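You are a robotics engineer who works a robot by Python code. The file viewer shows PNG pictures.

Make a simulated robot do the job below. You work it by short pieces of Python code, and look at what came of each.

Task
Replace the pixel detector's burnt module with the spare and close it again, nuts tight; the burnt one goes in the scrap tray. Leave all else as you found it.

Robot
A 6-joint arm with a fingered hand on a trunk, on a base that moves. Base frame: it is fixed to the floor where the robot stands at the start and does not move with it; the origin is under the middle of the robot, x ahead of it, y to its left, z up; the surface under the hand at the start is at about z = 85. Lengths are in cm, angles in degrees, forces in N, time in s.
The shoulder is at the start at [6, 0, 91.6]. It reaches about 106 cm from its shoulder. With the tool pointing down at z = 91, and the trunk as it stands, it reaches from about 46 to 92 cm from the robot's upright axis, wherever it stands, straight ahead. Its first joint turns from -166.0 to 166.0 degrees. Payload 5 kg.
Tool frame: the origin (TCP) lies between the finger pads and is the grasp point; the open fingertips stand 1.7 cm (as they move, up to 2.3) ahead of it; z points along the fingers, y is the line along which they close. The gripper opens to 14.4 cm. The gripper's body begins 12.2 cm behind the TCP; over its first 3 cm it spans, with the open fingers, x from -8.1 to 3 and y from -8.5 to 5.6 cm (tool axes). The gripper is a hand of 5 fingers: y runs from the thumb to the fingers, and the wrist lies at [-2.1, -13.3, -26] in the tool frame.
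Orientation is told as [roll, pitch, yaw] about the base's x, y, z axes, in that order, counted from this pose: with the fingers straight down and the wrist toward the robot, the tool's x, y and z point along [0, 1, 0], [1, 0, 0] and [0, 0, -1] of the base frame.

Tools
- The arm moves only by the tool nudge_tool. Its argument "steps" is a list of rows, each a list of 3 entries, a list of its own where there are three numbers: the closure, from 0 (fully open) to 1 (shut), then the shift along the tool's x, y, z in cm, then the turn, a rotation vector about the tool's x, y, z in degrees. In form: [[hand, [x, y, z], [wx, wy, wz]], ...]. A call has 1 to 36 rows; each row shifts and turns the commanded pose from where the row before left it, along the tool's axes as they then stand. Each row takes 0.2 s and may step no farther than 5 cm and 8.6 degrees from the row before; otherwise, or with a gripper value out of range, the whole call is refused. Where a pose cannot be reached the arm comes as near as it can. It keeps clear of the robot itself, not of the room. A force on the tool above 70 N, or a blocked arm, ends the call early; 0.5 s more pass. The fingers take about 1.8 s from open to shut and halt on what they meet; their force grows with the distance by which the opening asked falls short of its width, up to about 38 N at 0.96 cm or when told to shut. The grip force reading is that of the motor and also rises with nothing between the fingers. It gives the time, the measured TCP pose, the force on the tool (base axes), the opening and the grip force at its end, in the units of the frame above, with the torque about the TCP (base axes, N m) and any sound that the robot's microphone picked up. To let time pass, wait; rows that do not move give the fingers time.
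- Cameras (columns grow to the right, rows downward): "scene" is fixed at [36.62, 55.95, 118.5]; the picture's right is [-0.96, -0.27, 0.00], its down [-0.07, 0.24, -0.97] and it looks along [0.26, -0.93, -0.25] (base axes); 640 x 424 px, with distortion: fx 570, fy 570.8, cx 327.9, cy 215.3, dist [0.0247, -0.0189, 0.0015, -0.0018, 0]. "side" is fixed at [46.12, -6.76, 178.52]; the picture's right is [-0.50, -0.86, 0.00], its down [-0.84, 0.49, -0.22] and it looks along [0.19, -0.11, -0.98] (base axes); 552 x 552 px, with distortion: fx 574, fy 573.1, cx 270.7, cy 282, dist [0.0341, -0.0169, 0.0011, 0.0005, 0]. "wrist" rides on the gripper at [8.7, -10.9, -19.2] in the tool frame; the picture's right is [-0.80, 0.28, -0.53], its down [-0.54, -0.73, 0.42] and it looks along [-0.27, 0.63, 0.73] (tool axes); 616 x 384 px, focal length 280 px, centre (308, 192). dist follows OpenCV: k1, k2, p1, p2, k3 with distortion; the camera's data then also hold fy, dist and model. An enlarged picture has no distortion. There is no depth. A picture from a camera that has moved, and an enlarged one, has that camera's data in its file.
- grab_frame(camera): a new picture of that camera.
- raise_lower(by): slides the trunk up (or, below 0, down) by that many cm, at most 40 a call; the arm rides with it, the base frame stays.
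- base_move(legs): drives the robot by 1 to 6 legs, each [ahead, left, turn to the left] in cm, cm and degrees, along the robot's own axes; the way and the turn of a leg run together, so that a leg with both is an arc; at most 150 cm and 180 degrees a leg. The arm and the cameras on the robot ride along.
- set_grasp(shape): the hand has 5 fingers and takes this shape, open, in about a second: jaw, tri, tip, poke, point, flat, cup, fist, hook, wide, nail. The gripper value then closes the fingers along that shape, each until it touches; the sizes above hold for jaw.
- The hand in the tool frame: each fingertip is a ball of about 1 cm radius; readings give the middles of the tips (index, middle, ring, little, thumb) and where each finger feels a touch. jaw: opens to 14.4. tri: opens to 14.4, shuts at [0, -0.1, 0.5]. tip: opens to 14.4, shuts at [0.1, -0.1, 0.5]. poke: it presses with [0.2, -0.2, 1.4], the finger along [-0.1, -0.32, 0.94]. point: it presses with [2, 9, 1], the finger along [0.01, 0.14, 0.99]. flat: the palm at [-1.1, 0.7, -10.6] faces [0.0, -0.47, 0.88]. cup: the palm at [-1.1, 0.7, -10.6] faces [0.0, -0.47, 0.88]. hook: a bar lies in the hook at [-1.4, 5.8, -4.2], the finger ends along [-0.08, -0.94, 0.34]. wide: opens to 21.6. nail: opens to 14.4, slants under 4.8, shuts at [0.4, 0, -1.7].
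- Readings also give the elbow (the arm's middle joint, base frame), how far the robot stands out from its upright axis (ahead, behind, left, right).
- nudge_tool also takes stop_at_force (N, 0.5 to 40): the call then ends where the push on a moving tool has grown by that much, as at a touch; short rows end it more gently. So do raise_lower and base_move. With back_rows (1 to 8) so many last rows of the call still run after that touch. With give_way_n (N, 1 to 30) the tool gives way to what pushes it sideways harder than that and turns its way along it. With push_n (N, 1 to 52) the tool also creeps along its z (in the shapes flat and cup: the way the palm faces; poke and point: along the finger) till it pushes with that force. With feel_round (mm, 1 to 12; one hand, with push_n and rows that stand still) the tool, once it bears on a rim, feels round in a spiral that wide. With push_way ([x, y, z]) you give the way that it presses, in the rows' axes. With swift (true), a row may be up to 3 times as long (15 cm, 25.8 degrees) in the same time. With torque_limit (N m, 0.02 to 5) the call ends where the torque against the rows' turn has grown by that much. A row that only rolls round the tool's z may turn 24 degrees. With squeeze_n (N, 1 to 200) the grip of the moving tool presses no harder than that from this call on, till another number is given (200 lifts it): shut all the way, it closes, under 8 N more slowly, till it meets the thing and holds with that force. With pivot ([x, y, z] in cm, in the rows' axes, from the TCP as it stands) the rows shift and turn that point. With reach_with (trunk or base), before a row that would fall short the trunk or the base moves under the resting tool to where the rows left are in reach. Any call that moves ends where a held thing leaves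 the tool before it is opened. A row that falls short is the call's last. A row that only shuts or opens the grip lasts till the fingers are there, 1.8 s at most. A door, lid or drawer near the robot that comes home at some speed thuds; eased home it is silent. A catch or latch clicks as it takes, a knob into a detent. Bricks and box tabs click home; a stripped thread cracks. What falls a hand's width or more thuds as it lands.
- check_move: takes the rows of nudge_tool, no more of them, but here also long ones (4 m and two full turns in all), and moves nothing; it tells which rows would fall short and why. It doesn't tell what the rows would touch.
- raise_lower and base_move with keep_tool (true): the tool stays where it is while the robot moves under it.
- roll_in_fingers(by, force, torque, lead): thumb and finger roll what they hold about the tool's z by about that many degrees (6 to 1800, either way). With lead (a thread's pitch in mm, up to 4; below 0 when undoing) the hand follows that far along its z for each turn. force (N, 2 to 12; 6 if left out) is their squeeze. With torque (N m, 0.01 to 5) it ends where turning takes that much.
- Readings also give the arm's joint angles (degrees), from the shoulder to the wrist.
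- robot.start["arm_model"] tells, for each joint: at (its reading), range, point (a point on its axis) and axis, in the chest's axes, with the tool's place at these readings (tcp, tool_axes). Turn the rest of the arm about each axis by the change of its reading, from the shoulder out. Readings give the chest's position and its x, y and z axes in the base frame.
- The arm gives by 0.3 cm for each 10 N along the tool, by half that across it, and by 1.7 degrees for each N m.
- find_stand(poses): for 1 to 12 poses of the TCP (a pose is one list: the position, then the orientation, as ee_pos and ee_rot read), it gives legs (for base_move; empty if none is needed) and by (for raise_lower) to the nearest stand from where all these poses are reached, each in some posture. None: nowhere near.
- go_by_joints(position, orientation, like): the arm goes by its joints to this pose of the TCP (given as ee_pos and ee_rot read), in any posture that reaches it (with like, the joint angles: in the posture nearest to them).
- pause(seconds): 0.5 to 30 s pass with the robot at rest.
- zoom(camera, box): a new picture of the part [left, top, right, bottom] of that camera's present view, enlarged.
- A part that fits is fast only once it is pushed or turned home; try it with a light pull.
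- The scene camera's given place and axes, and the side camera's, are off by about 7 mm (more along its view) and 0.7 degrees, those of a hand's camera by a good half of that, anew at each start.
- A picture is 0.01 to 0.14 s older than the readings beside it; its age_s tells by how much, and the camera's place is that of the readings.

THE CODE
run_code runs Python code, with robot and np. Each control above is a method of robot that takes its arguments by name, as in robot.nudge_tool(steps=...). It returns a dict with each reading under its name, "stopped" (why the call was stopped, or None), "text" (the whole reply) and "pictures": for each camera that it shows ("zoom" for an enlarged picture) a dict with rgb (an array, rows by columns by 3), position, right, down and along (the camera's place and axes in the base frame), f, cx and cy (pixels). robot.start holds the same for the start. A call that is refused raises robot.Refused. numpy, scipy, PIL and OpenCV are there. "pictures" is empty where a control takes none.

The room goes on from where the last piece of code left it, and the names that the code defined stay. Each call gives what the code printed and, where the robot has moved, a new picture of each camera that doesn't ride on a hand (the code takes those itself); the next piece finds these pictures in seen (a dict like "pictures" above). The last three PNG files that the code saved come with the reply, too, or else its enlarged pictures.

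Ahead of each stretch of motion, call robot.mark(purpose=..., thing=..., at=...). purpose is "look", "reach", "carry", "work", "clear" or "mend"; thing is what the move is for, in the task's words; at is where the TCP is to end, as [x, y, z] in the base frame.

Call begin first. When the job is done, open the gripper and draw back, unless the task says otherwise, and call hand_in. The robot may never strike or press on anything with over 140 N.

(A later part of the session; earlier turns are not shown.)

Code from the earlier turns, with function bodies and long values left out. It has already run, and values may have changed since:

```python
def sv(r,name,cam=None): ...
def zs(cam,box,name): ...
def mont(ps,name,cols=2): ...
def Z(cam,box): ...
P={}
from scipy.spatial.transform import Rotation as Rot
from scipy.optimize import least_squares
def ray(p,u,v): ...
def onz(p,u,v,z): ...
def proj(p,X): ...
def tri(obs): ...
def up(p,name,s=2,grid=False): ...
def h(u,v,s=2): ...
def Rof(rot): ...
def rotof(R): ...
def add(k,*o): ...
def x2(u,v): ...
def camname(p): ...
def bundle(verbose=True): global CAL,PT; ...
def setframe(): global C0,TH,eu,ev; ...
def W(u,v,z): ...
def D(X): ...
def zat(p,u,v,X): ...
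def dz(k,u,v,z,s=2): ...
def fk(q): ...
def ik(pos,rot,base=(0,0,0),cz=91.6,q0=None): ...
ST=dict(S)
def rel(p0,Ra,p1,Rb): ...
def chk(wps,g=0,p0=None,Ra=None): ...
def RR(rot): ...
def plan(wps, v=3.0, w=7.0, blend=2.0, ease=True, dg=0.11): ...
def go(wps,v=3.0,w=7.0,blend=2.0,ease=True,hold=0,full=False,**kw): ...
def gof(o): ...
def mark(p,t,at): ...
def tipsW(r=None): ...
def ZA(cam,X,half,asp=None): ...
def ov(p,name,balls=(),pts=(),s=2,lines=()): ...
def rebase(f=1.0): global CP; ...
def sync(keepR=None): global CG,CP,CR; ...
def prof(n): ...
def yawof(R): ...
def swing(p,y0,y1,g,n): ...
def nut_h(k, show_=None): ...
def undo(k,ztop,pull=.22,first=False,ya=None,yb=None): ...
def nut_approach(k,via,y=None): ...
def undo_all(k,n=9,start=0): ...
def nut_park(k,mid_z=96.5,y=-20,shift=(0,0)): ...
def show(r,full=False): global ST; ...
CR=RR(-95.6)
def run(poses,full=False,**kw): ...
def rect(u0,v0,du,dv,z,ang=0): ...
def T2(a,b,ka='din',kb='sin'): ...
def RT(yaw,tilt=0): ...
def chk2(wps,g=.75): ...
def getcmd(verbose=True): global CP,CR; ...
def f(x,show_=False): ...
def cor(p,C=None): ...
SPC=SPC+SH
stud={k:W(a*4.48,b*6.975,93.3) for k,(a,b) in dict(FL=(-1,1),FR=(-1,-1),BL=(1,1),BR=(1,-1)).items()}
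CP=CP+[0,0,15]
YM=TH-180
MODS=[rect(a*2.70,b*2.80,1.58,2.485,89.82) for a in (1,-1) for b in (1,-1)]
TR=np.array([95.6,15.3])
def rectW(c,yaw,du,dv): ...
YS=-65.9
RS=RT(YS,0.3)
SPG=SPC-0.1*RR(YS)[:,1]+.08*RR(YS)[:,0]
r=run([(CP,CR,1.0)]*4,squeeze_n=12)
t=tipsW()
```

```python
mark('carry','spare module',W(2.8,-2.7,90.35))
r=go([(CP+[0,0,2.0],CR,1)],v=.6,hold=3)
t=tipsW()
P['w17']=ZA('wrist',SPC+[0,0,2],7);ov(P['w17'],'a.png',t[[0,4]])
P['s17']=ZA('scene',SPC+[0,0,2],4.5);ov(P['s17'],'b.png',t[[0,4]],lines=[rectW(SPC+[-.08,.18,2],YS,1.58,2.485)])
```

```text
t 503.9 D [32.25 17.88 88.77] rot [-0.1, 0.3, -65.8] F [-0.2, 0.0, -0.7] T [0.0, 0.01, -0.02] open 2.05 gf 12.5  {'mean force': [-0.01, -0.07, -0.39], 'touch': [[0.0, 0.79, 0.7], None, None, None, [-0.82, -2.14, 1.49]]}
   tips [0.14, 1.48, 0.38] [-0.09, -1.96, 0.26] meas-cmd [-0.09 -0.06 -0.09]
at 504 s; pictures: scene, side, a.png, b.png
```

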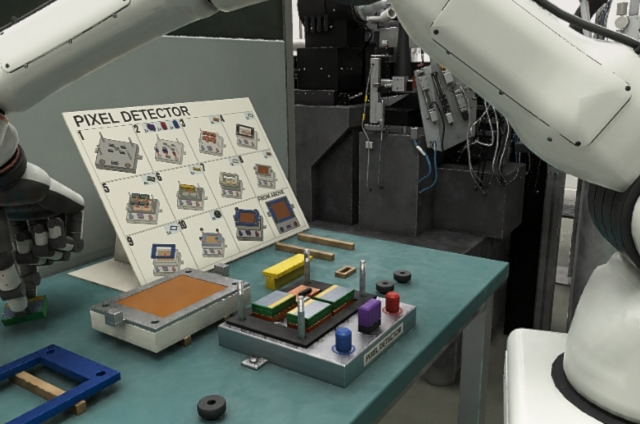

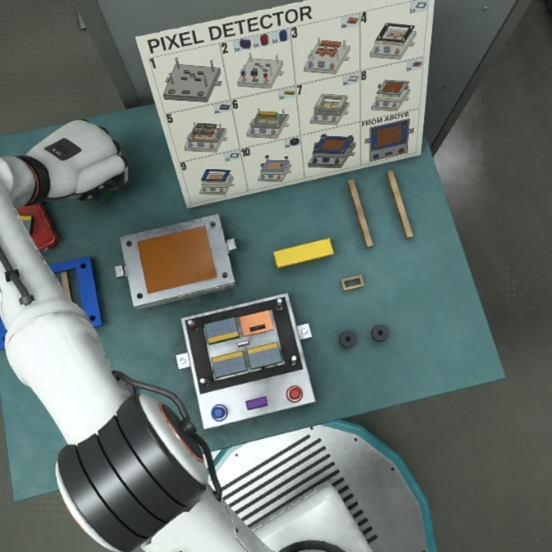

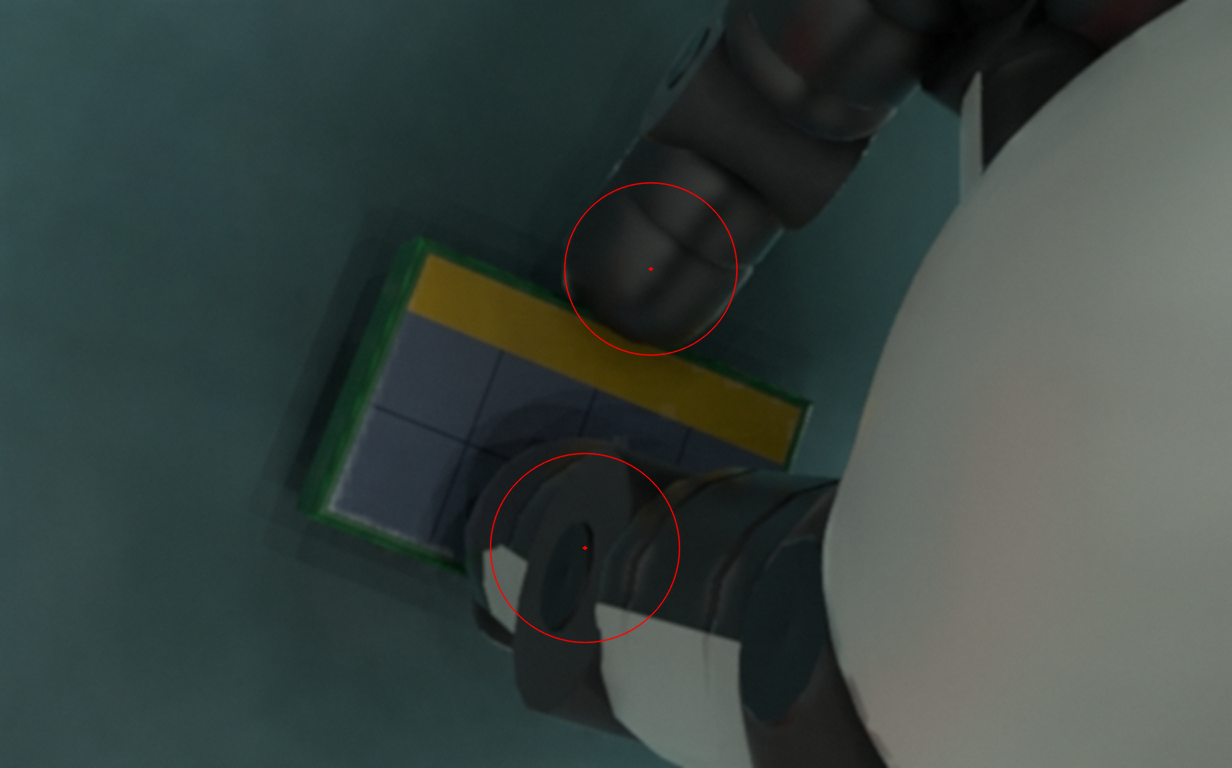

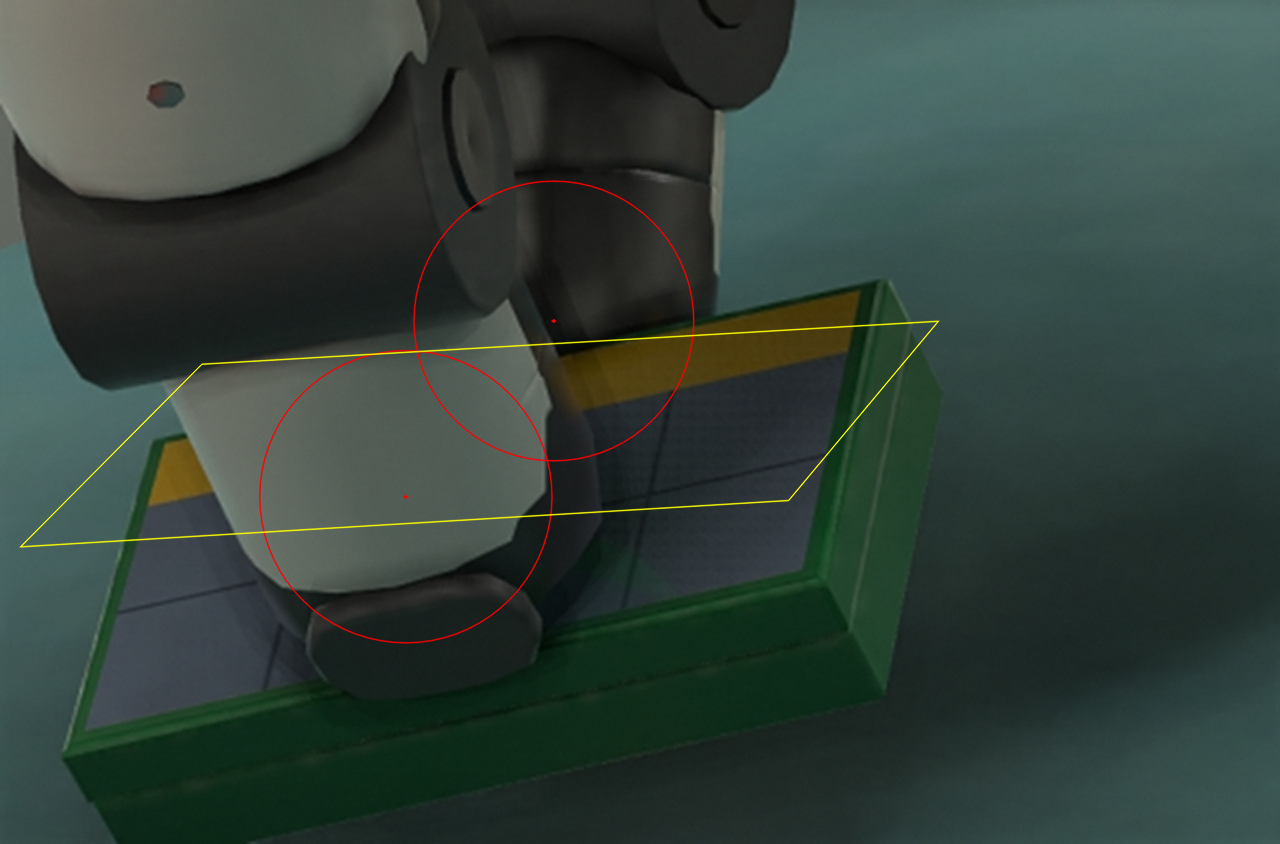

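```python
mark('mend','spare module',[*CP[:2],87.5])
r=go([(np.r_[CP[:2],87.3],CR,1)],v=.3,ease=False,stop_at_force=1.8)
ov(ZA('scene',SPC+[0,0,.6],4.5),'b.png',s=1)
p,R=CP.copy(),CR.copy()
r=run([(p,R,gof(o)) for o in (2.4,2.9,3.4,4.0,4.8)])
P['w18']=ZA('wrist',SPC,7);ov(P['w18'],'a.png',tipsW()[[0,4]],lines=[rectW(SPC,YS,1.58,2.485)])
P['s18']=ZA('scene',SPC+[0,0,.5],4.5);ov(P['s18'],'c.png',tipsW()[[0,4]],lines=[rectW(SPC,YS,1.58,2.485)])
```

```text
t 505.9 D [32.25 18.02 87.69] rot [-0.1, 0.4, -65.9] F [0.3, -0.3, 0.3] T [-0.01, -0.03, 0.0] open 2.03 gf 12.0 STOP stopped in row 6: the force on the tool changed by as much as was aske {'touch': [[0.02, 0.95, 0.64], None, None, None, [-0.6, -2.0, 1.5]]}
   tips [0.24, 1.54, 0.46] [0.02, -1.92, 0.22] meas-cmd [-0.05  0.11  0.  ]
t 508.1 D [32.25 18.03 87.67] rot [0.0, 0.3, -65.8] F [-0.2, 0.0, -0.4] T [-0.01, 0.03, -0.02] open 4.79 gf 0.0  {'mean force': [0.05, -0.14, 0.44]}
   tips [0.03, 3.35, 0.65] [0.02, -3.45, 0.37] meas-cmd [-0.04  0.12  0.1 ]
at 508 s; pictures: scene, side, b.png, a.png, c.png
```

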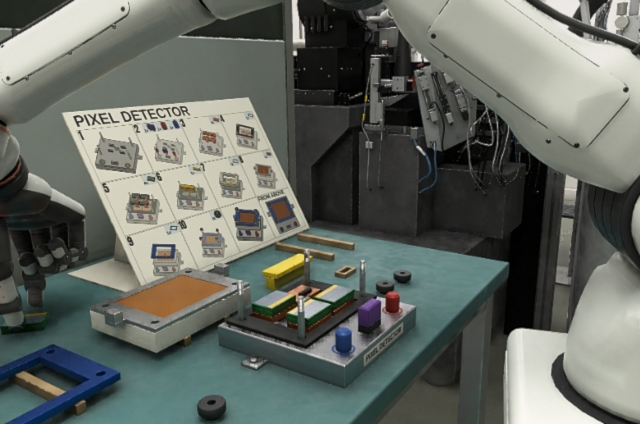

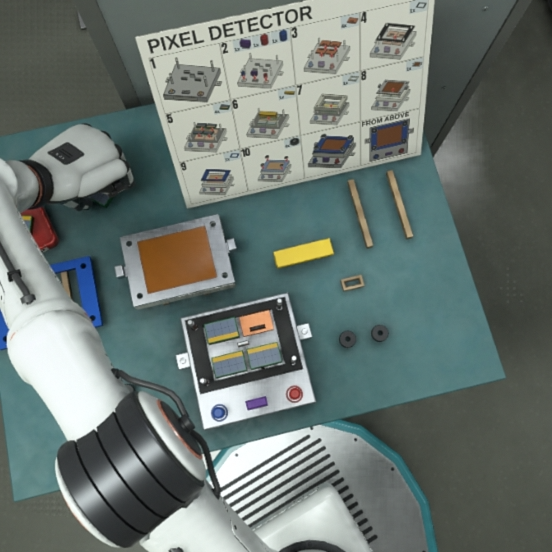

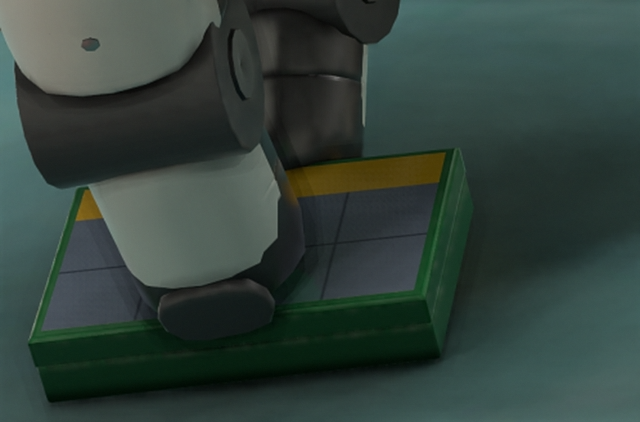

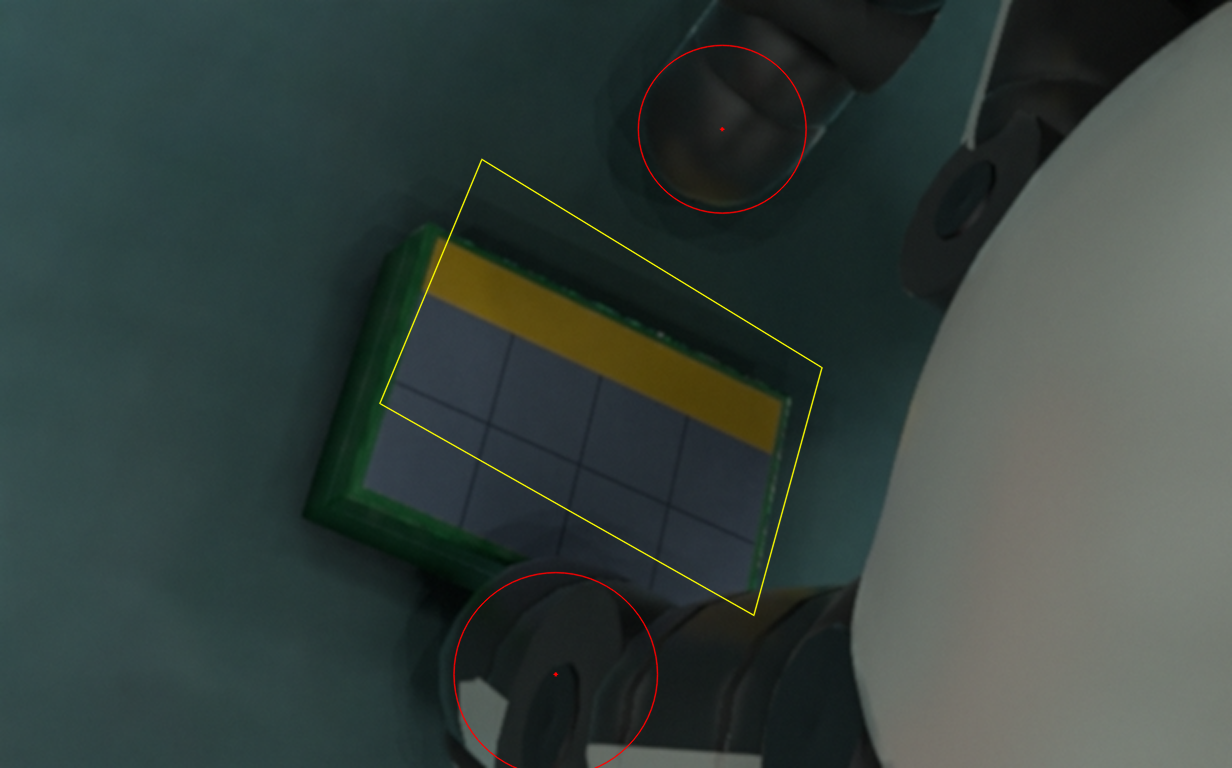

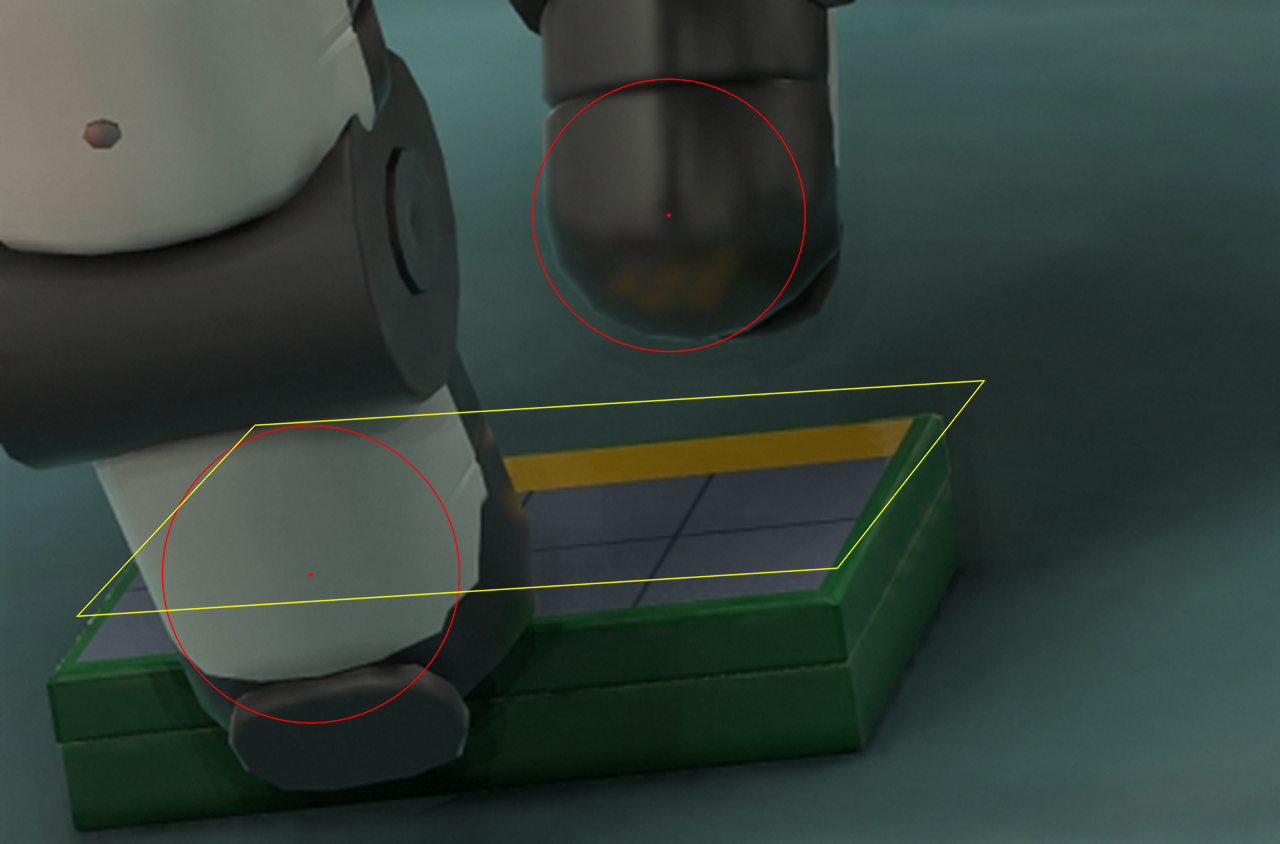

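```python
def fit_rect(obs,du,dv,c0,yaw0,free_tilt=False,zfix=None):
    # obs: (picture,u2,v2,(i,j,dz))
    def pose(x): return np.array(x[:3]),Rot.from_euler('xyz',[x[4],x[5],0],degrees=True).as_matrix(),x[3]
    def f(x):
        R=Rot.from_euler('z',x[3],degrees=True).as_matrix()@Rot.from_euler('xy',x[4:6],degrees=True).as_matrix(); r=[]
        for p,u,v,(i,j,dz_) in obs:
            q=cor(p);X=x[:3]+R@[i*du,j*dv,dz_]; r+=list((proj(q,X)-h(u,v))*np.linalg.norm(X-q['position'])/q['f'])
        r+=list(x[4:6]*(.0005 if free_tilt else 1))
        if zfix is not None: r.append((x[2]-zfix)*10)
        return np.array(r)
    s=least_squares(f,np.r_[c0,yaw0,0,0]); return s.x,np.abs(s.fun[:2*len(obs)]).max()
so=[(P['s18'],48,680,(-1,1,0)),(P['s18'],836,597,(-1,-1,0)),(P['s18'],941,414,(1,-1,0)),(P['s18'],75,831,(-.99,.99,-1.15)),(P['s18'],861,750,(-.99,-.99,-1.15))]
wo=[(P['w18'],430,222,(1,1,0)),(P['w18'],791,398,(1,-1,0)),(P['w18'],345,497,(-1,1,0)),(P['w18'],303,516,(-.99,.99,-1.15))]
xs=fit_rect(so,1.58,2.485,SPC,YS,zfix=86.23);xw=fit_rect(wo,1.58,2.485,SPC,YS,zfix=86.2);print(xs,xw,fit_rect(so+wo,1.58,2.485,SPC,YS))
print('TCP',ST['ee_pos'],CP)
```

```text
(array([ 94.02,   0.61,  86.23, -60.23,  -0.  ,   0.  ]), np.float64(0.028016762555824883)) (array([ 94.15,   0.68,  86.2 , -60.36,   0.  ,  -0.  ]), np.float64(0.026709683622422216)) (array([ 94.11,   0.58,  86.17, -59.78,  -0.  ,   0.  ]), np.float64(0.09601754219270651))
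TCP [94.37, 0.08, 87.67] [94.4   0.01 87.57]
at 508 s; pictures: none, as the robot has not moved
```

```python
YS2=-60.3; SP2=np.array([94.15,0.68,86.2]); RS=RT(YS2,-1.3); g=SP2+0.02*RR(YS2)[:,1]+.03*RR(YS2)[:,0]
mark('mend','spare module',[*g[:2],86.6])
r=go([([*g[:2],87.5],RS,gof(4.2)),([*g[:2],87.0],RS,gof(3.7)),([*g[:2],86.5],RS,gof(3.7))],v=.35,w=3,ease=False,blend=.1,hold=3)
t=tipsW();print(t[[0,4]],r['ee_pos'])
ov(ZA('scene',SP2+[0,0,.3],4.5),'b.png',t[[0,4]])
```

```text
t 510.1 D [32.1  18.63 86.89] rot [0.2, -1.2, -60.5] F [0.5, -0.7, 5.9] T [0.16, 0.06, -0.01] open 3.53 gf 0.1  {'mean force': [0.41, -0.84, 5.25], 'touch': [None, None, None, None, [0.52, -3.31, 1.7]]}
   tips [-0.02, 2.88, 0.59] [-0.1, -2.78, 0.37] meas-cmd [0.22 0.02 0.39]
[[95.82 -1.83 86.36]
 [92.96  3.06 86.46]] [94.41, 0.7, 86.89]
at 510 s; pictures: scene, side, b.png
```

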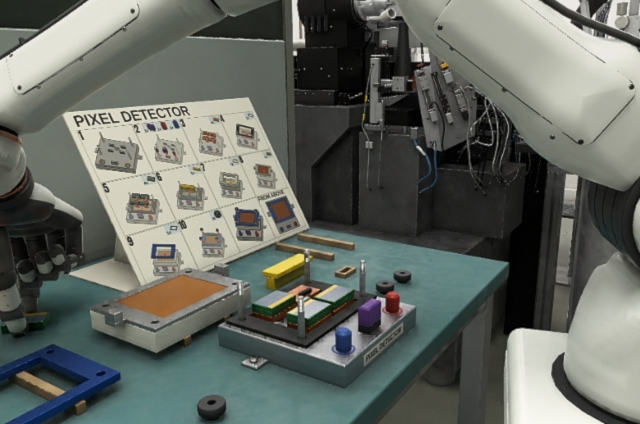

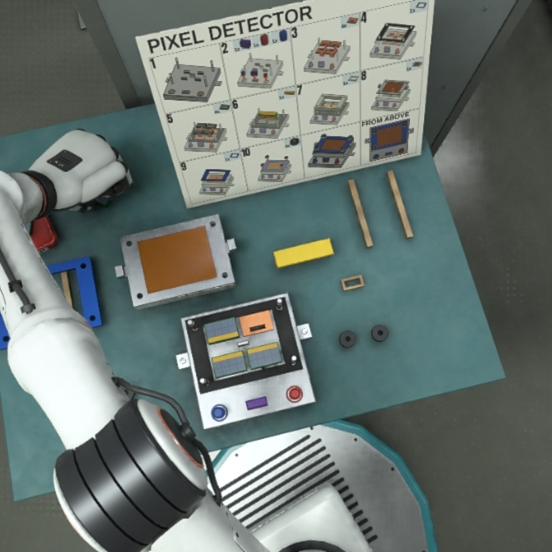

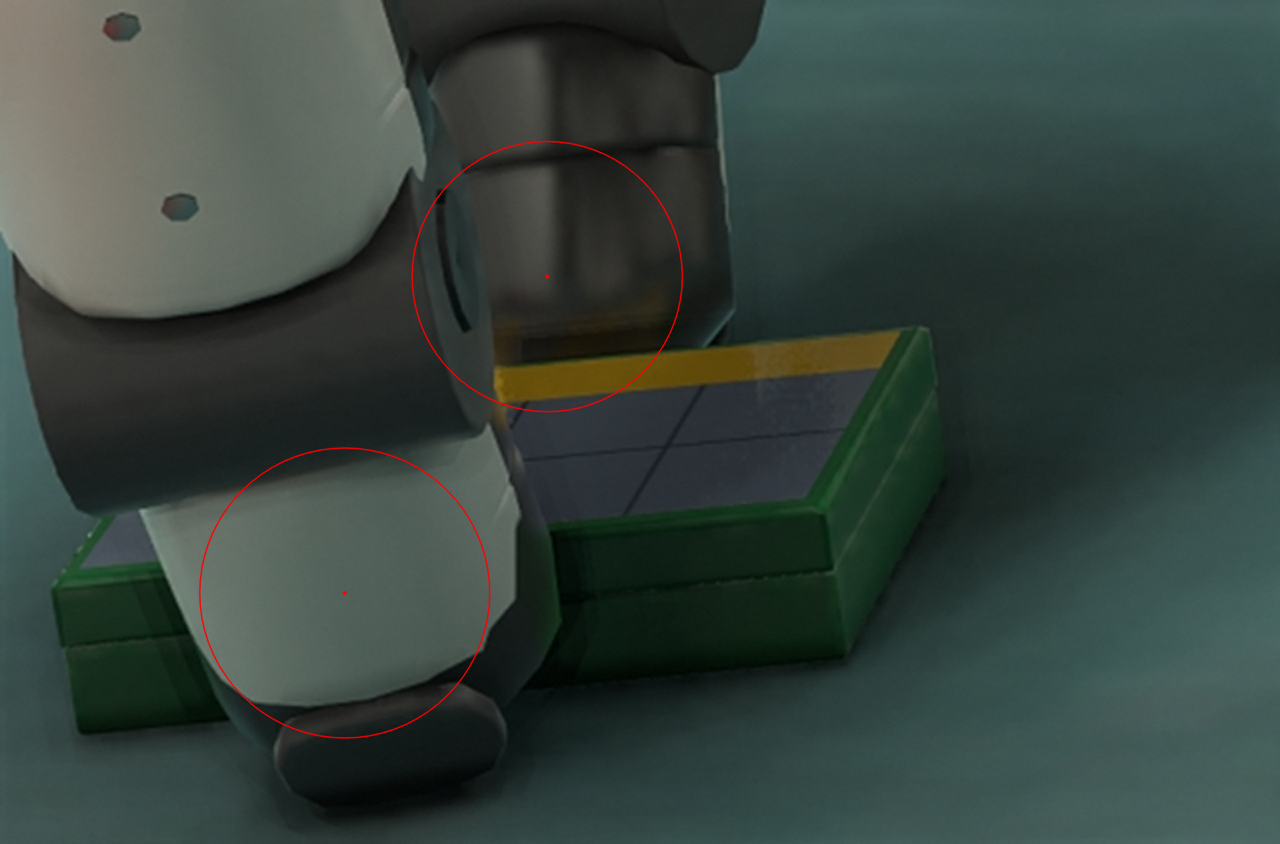

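```python
p=np.r_[g[:2],86.62]; RS=RT(YS2,-0.9)
r=run([(p,RS,gof(3.4)),(p,RS,1.0)]+[(p,RS,1.0)]*4,squeeze_n=5)
A0=ZA('scene',SP2+[0,0,.3],4.5);W0=ZA('wrist',SP2,7)
r=go([(np.r_[g[:2],87.3],RS,1)],v=.35,ease=False,hold=2)
A1=ZA('scene',SP2+[0,0,.3],4.5);W1=ZA('wrist',SP2+[0,0,.45],7)
r=show(robot.pause(seconds=2))
A2=ZA('scene',SP2+[0,0,.3],4.5);W2=ZA('wrist',SP2+[0,0,.45],7)
mont([A0,W0,A1,W1,A2,W2],'a.png')
```

```text
t 511.9 D [31.95 18.47 86.85] rot [0.1, -0.8, -60.4] F [-0.1, 1.5, 3.3] T [0.08, -0.01, -0.03] open 2.71 gf 4.7  {'mean force': [-0.06, 1.15, 3.31], 'touch': [[0.05, 1.58, 0.67], None, None, None, [0.13, -2.08, 1.06]]}
   tips [0.19, 2.24, 0.59] [-0.01, -2.58, 0.41] meas-cmd [ 0.02 -0.09  0.23]
t 512.8 D [31.87 18.47 87.27] rot [-0.2, -0.9, -60.4] F [0.8, -0.2, 0.1] T [-0.03, -0.04, 0.02] open 2.71 gf 5.3  {'mean force': [-0.41, -0.08, -0.4], 'touch': [[-0.01, 1.53, 0.63], None, None, None, [0.05, -1.67, 0.72]]}
   tips [0.19, 2.24, 0.59] [-0.01, -2.58, 0.41] meas-cmd [-0.05 -0.07 -0.03]
t 514.8 D [31.88 18.47 87.27] rot [-0.2, -0.9, -60.4] F [-0.3, 0.3, 0.0] T [0.01, -0.01, -0.02] open 2.49 gf 5.0  {'mean force': [0.13, 0.03, -0.4], 'touch': [[0.12, 1.5, 0.7], None, None, None, [0.1, -1.65, 0.75]]}
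   tips [0.19, 2.24, 0.59] [0.08, -2.49, 0.47] meas-cmd [-0.03 -0.08 -0.02]
at 515 s; pictures: scene, side, a.png
```

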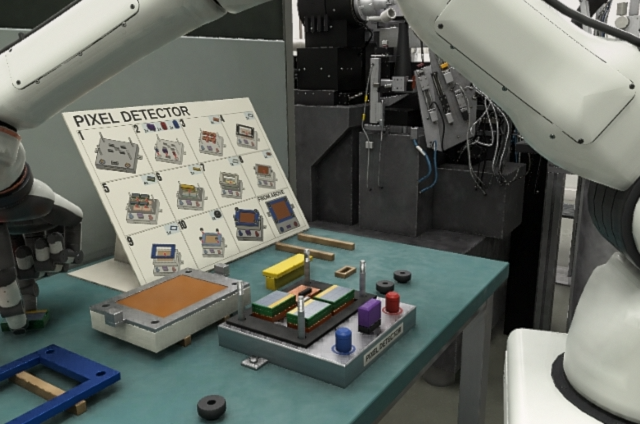

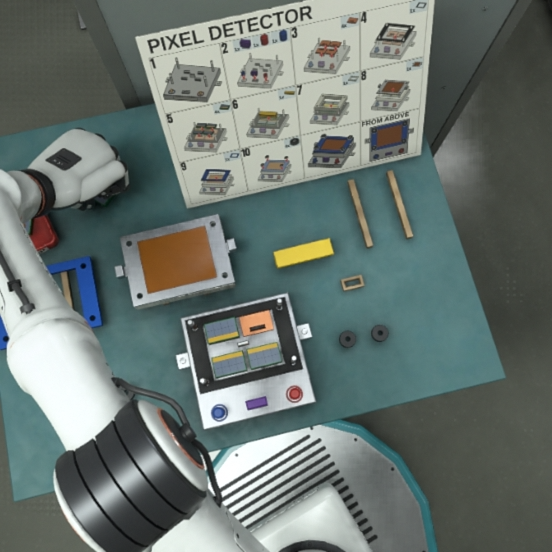

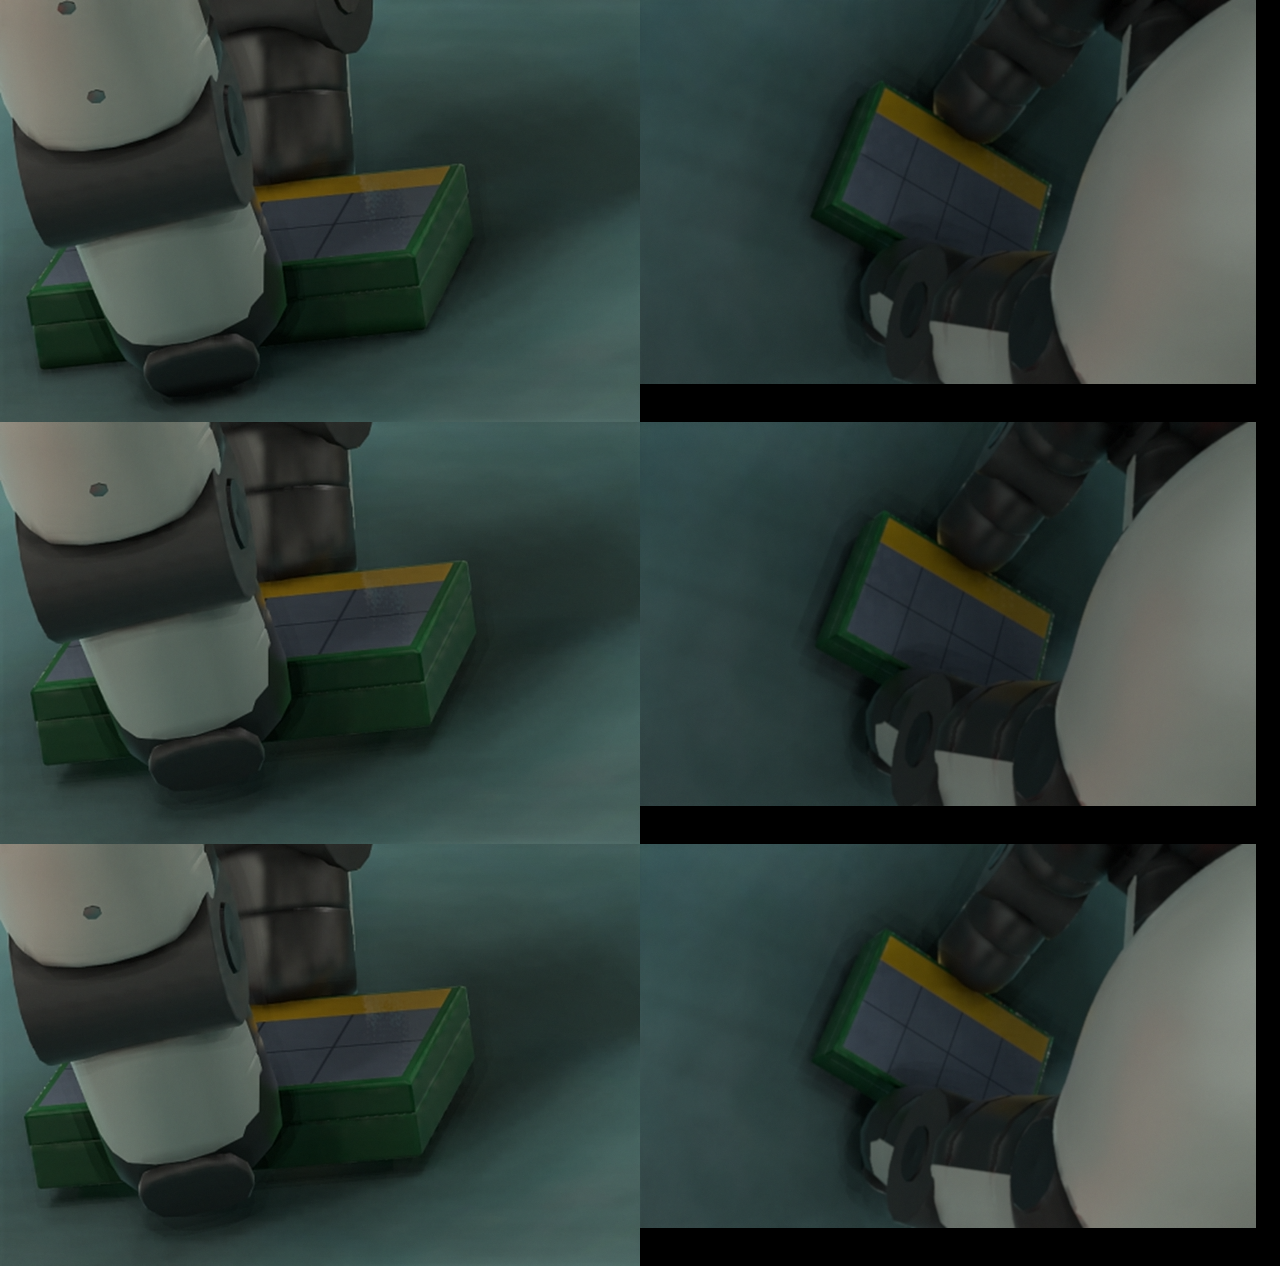

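```python
r=show(robot.pause(seconds=3))
A3=ZA('scene',SP2+[0,0,.3],4.5);W3=ZA('wrist',SP2+[0,0,.45],7)
r=show(robot.pause(seconds=3))
A4=ZA('scene',SP2+[0,0,.3],4.5);W4=ZA('wrist',SP2+[0,0,.45],7)
mont([A2,W2,A3,W3,A4,W4],'a.png')
```

```text
t 517.8 D [31.88 18.47 87.27] rot [-0.2, -0.9, -60.4] F [0.0, 0.2, -1.0] T [0.04, 0.03, 0.01] open 2.64 gf 4.9  {'mean force': [0.05, -0.07, -0.4], 'touch': [[0.09, 1.5, 0.66], None, None, None, [0.1, -1.72, 0.74]]}
   tips [0.19, 2.24, 0.59] [0.08, -2.49, 0.47] meas-cmd [-0.03 -0.08 -0.02]
t 520.8 D [31.88 18.47 87.27] rot [-0.2, -0.9, -60.4] F [-0.1, 0.8, -0.2] T [0.01, 0.02, -0.01] open 2.64 gf 5.2  {'mean force': [-0.03, -0.02, -0.28], 'touch': [[0.04, 1.65, 0.7], None, None, None, [0.0, -1.58, 0.7]]}
   tips [0.19, 2.24, 0.59] [0.05, -2.48, 0.48] meas-cmd [-0.03 -0.08 -0.02]
at 521 s; pictures: scene, side, a.png
```

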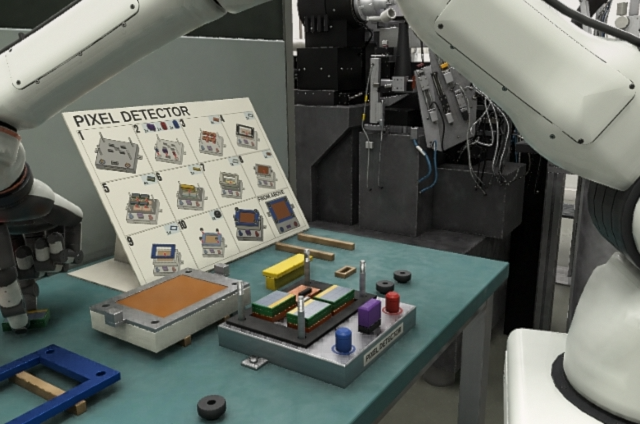

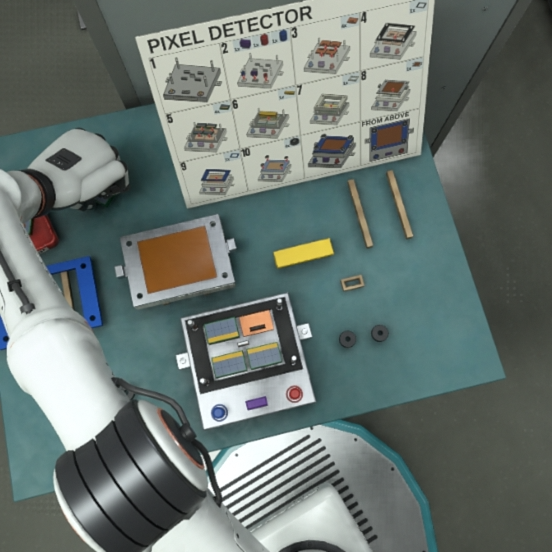

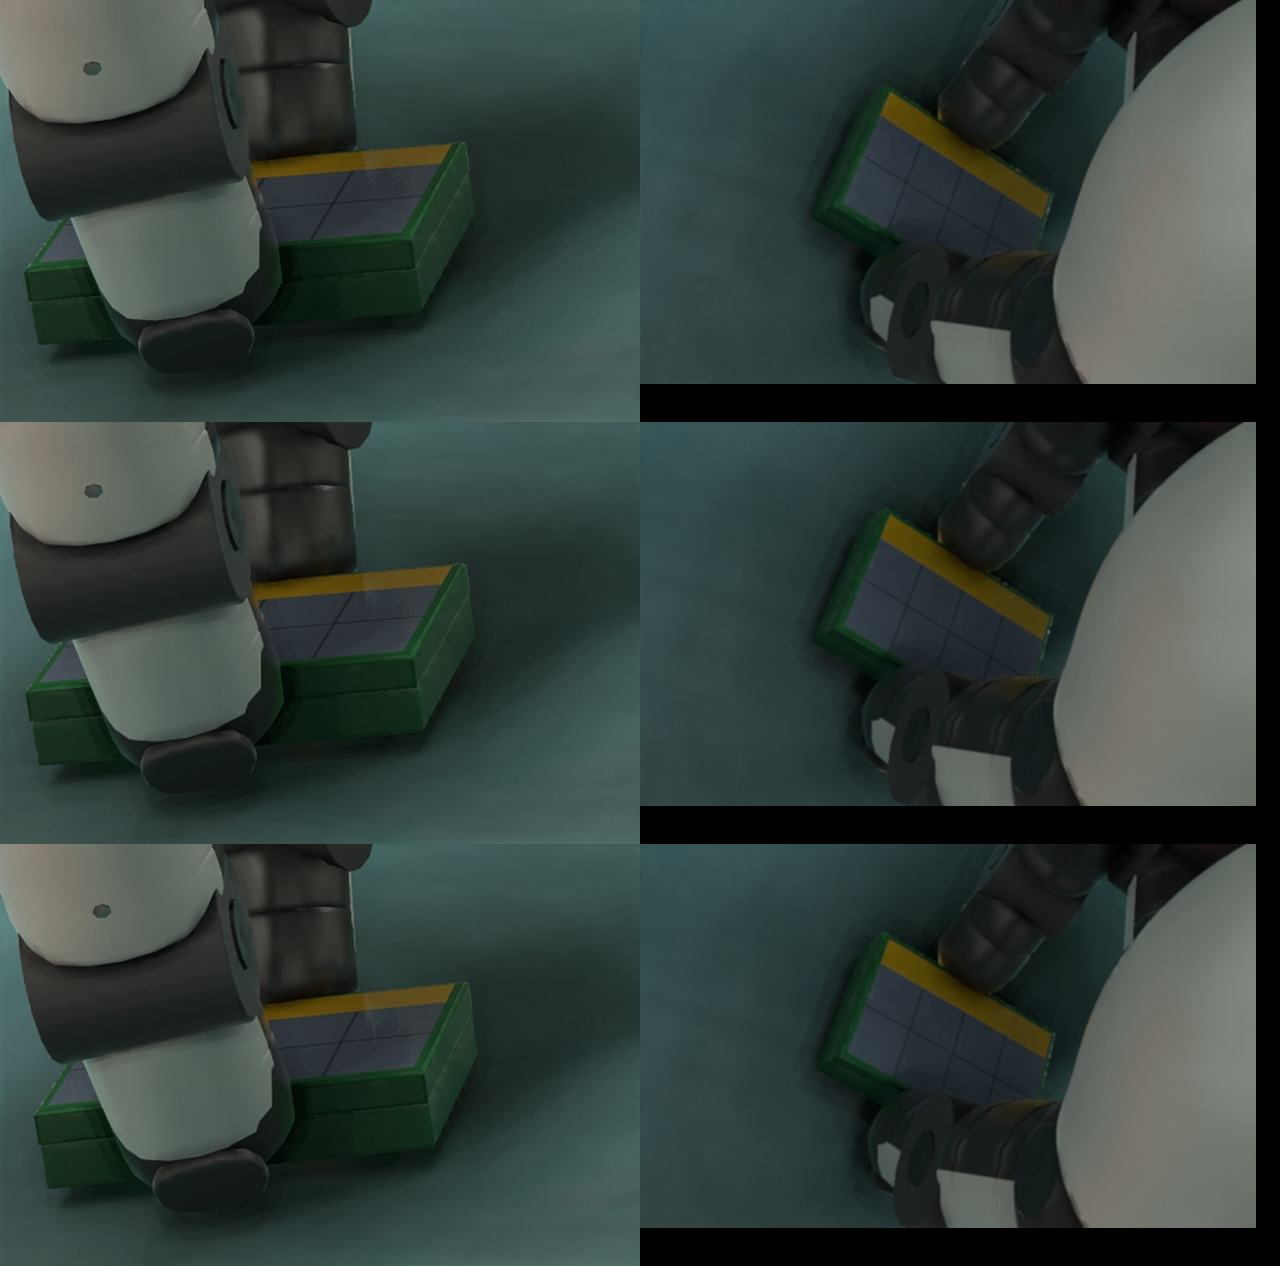

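```python
mark('carry','spare module',W(2.67,-2.7,90.5))
RM=RT(YM,-0.9)
ps=plan([(np.r_[g[:2],93],RT(YS2-3,-.9),1),(W(20,10,97),RT(-115,-.9),1),(W(3.2,-2.3,97.3),RT(YM+4,-.9),1),(W(2.65,-2.72,94.5),RM,1),(W(2.65,-2.72,92.0),RM,1)],v=2.0,w=6.5,blend=2.5)
print(len(ps))
r=run(ps+[ps[-1]]*min(2,36-len(ps)))
P['s19']=ZA('scene',W(2.7,-2.8,90),5);P['w19']=ZA('wrist',W(2.7,-2.8,91),7)
ov(P['s19'],'a.png',lines=[rect(2.7,-2.8,1.58,2.485,91.32)]);ov(P['w19'],'b.png',pts=stud.values(),lines=[rect(2.7,-2.8,1.58,2.485,91.32),MODS[3]])
```

```text
28
t 527.0 D [ 2.59 -2.89 91.94] rot [0.1, -1.0, 163.3] F [-0.3, 0.3, -0.2] T [0.01, 0.0, 0.0] open 2.6 gf 5.1  {'mean force': [0.25, -0.33, -0.78], 'touch': [[0.13, 1.62, 0.84], None, None, None, [0.13, -1.63, 0.74]]}
   tips [0.19, 2.24, 0.59] [0.07, -2.52, 0.5] meas-cmd [-0.1  -0.15 -0.06]
at 527 s; pictures: scene, side, a.png, b.png
```

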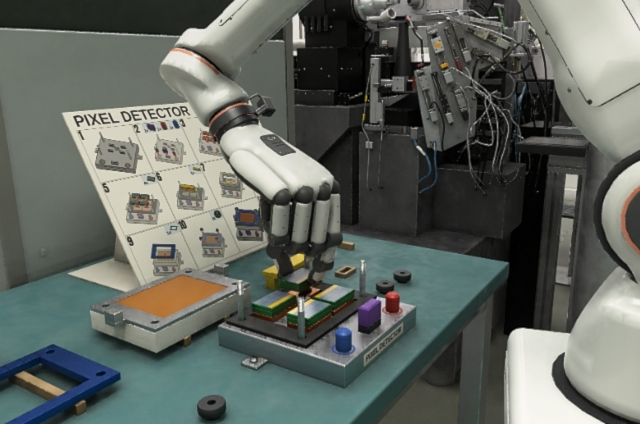

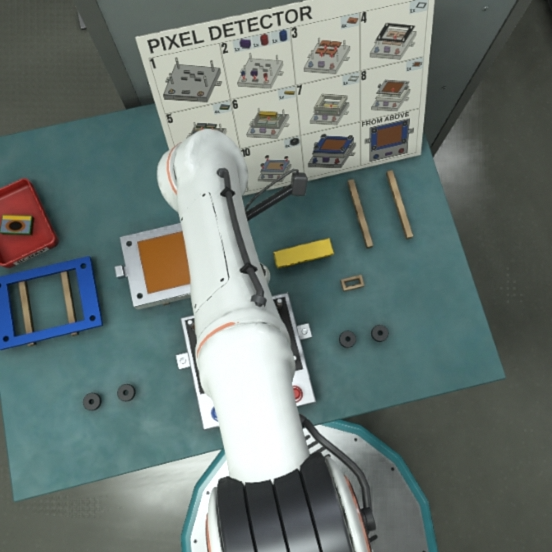

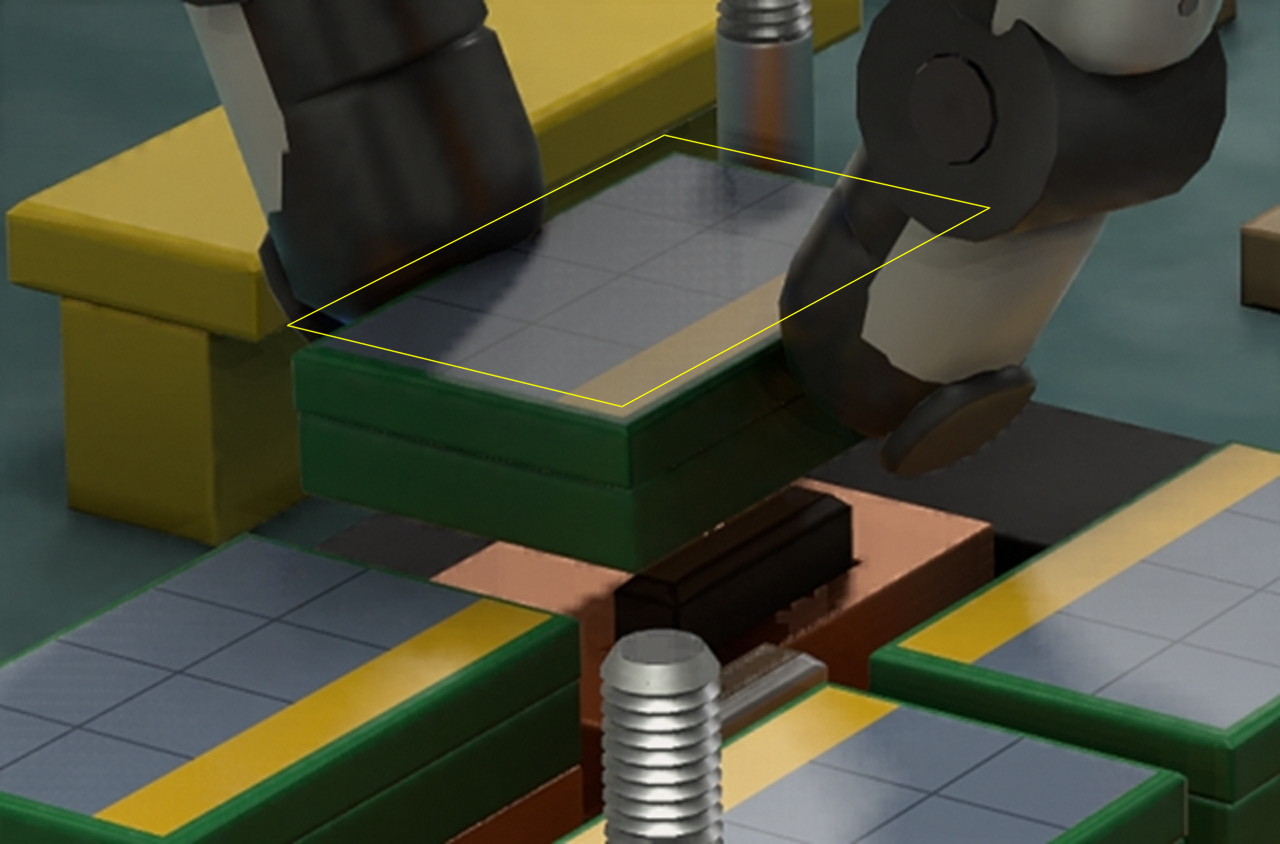

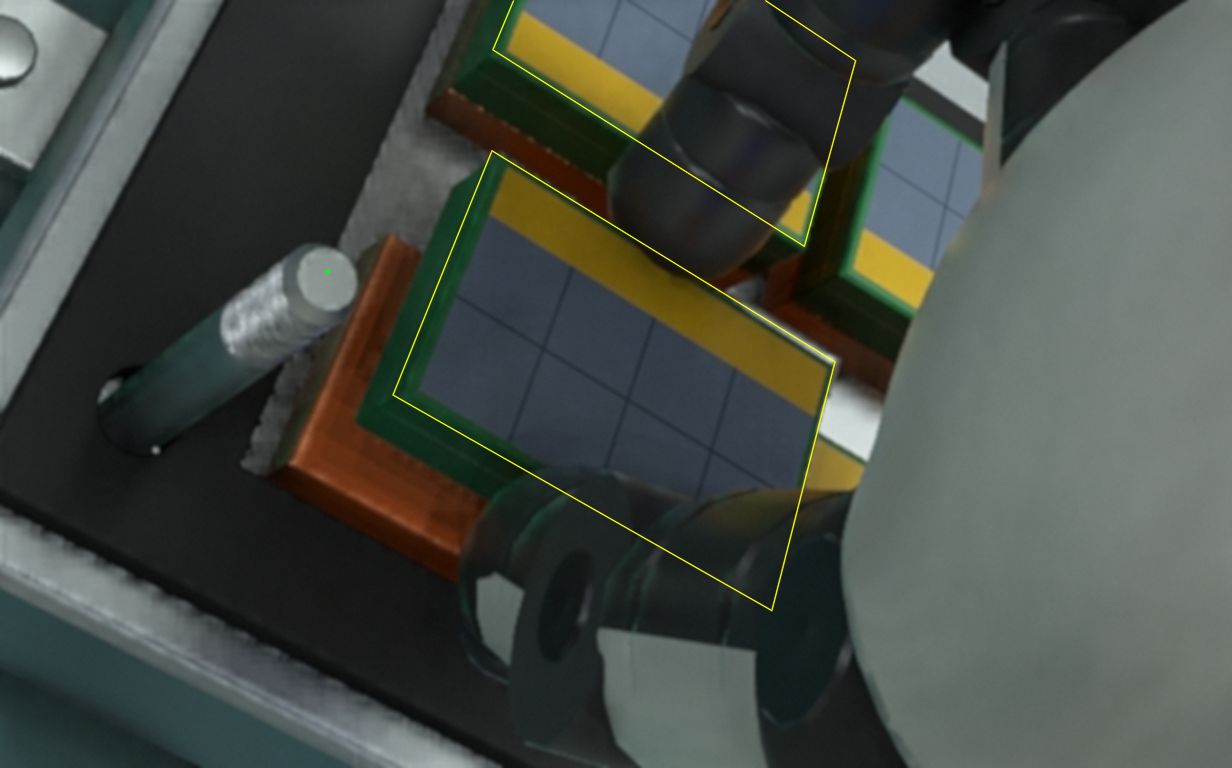

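```python
def rereg(p,obs):
    # shift a wrist picture so that fixed points fit
    q=cor(p)
    def f(d):
        qq=dict(q);qq['position']=q['position']+d
        return np.r_[np.concatenate([(proj(qq,X)-h(u,v))*np.linalg.norm(X-q['position'])/q['f'] for u,v,X in obs])/.03,d/.1]
    s=least_squares(f,np.zeros(3));pp=dict(p);pp['position']=np.array(p['position'])+s.x;print('rereg',s.x,np.abs(s.fun[:-3]).max()*.03);return pp
w=rereg(P['w19'],[(327,277,stud['BR']),(497,58,W(-1.12,-5.285,89.82)),(390,234,W(1.13,-5.27,88.66)),(291,464,W(4.26,-5.27,88.66)),(841,274,W(-1.12,.315,89.82))])
so=[(P['s19'],293,352,(1,1,0)),(P['s19'],629,427,(-1,1,0)),(P['s19'],675,152,(1,-1,0)),(P['s19'],634,574,(-.99,.99,-1.15)),(P['s19'],303,493,(.99,.99,-1.15))]
wo=[(w,491,158,(-1,-1,0)),(w,836,368,(-1,1,0)),(w,392,403,(1,-1,0)),(w,357,418,(.99,-.99,-1.15))]
x,e=fit_rect(so+wo,1.58,2.485,W(2.7,-2.8,91.2),TH,free_tilt=True);print(D(x[:3]),x[3]-TH,x[4:],e)
print(D(CP))
```

```text
rereg [-0.06 -0.04  0.04] 0.04378229614143607
[ 2.6  -2.75 91.18] -0.19028639626819555 [-0.48  0.74] 0.07383054283887773
[ 2.68 -2.7  92.03]
at 527 s; pictures: none, as the robot has not moved
```

```python
mark('work','spare module',W(2.76,-2.74,90.4))
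UM,VM2=2.76,-2.74
r=run(plan([(W(UM,VM2,91.7),RM,1),(W(UM,VM2,90.55),RM,1)],v=.17,ease=False,blend=.05)+[(W(UM,VM2,90.55),RM,1)]*2,stop_at_force=4)
print(D(CP))
P['s20']=ZA('scene',W(2.7,-2.8,90),5);P['w20']=ZA('wrist',W(2.7,-2.8,89.8),7)
ov(P['s20'],'a.png',lines=[rect(2.7,-2.8,1.58,2.485,89.82)]);ov(P['w20'],'b.png',pts=stud.values(),lines=[MODS[1],MODS[3]])
```

```text
t 529.4 D [ 2.68 -2.71 90.6 ] rot [0.1, -1.0, 163.3] F [0.5, 0.4, -0.3] T [-0.05, 0.01, 0.0] open 2.6 gf 4.7  {'mean force': [-0.07, -0.39, -0.61], 'touch': [[0.15, 1.64, 0.79], None, None, None, [0.08, -1.64, 0.78]]}
   tips [0.19, 2.24, 0.59] [0.07, -2.52, 0.5] meas-cmd [-0.07  0.05  0.05]
[ 2.76 -2.75 90.51]
at 529 s; pictures: scene, side, a.png, b.png
```

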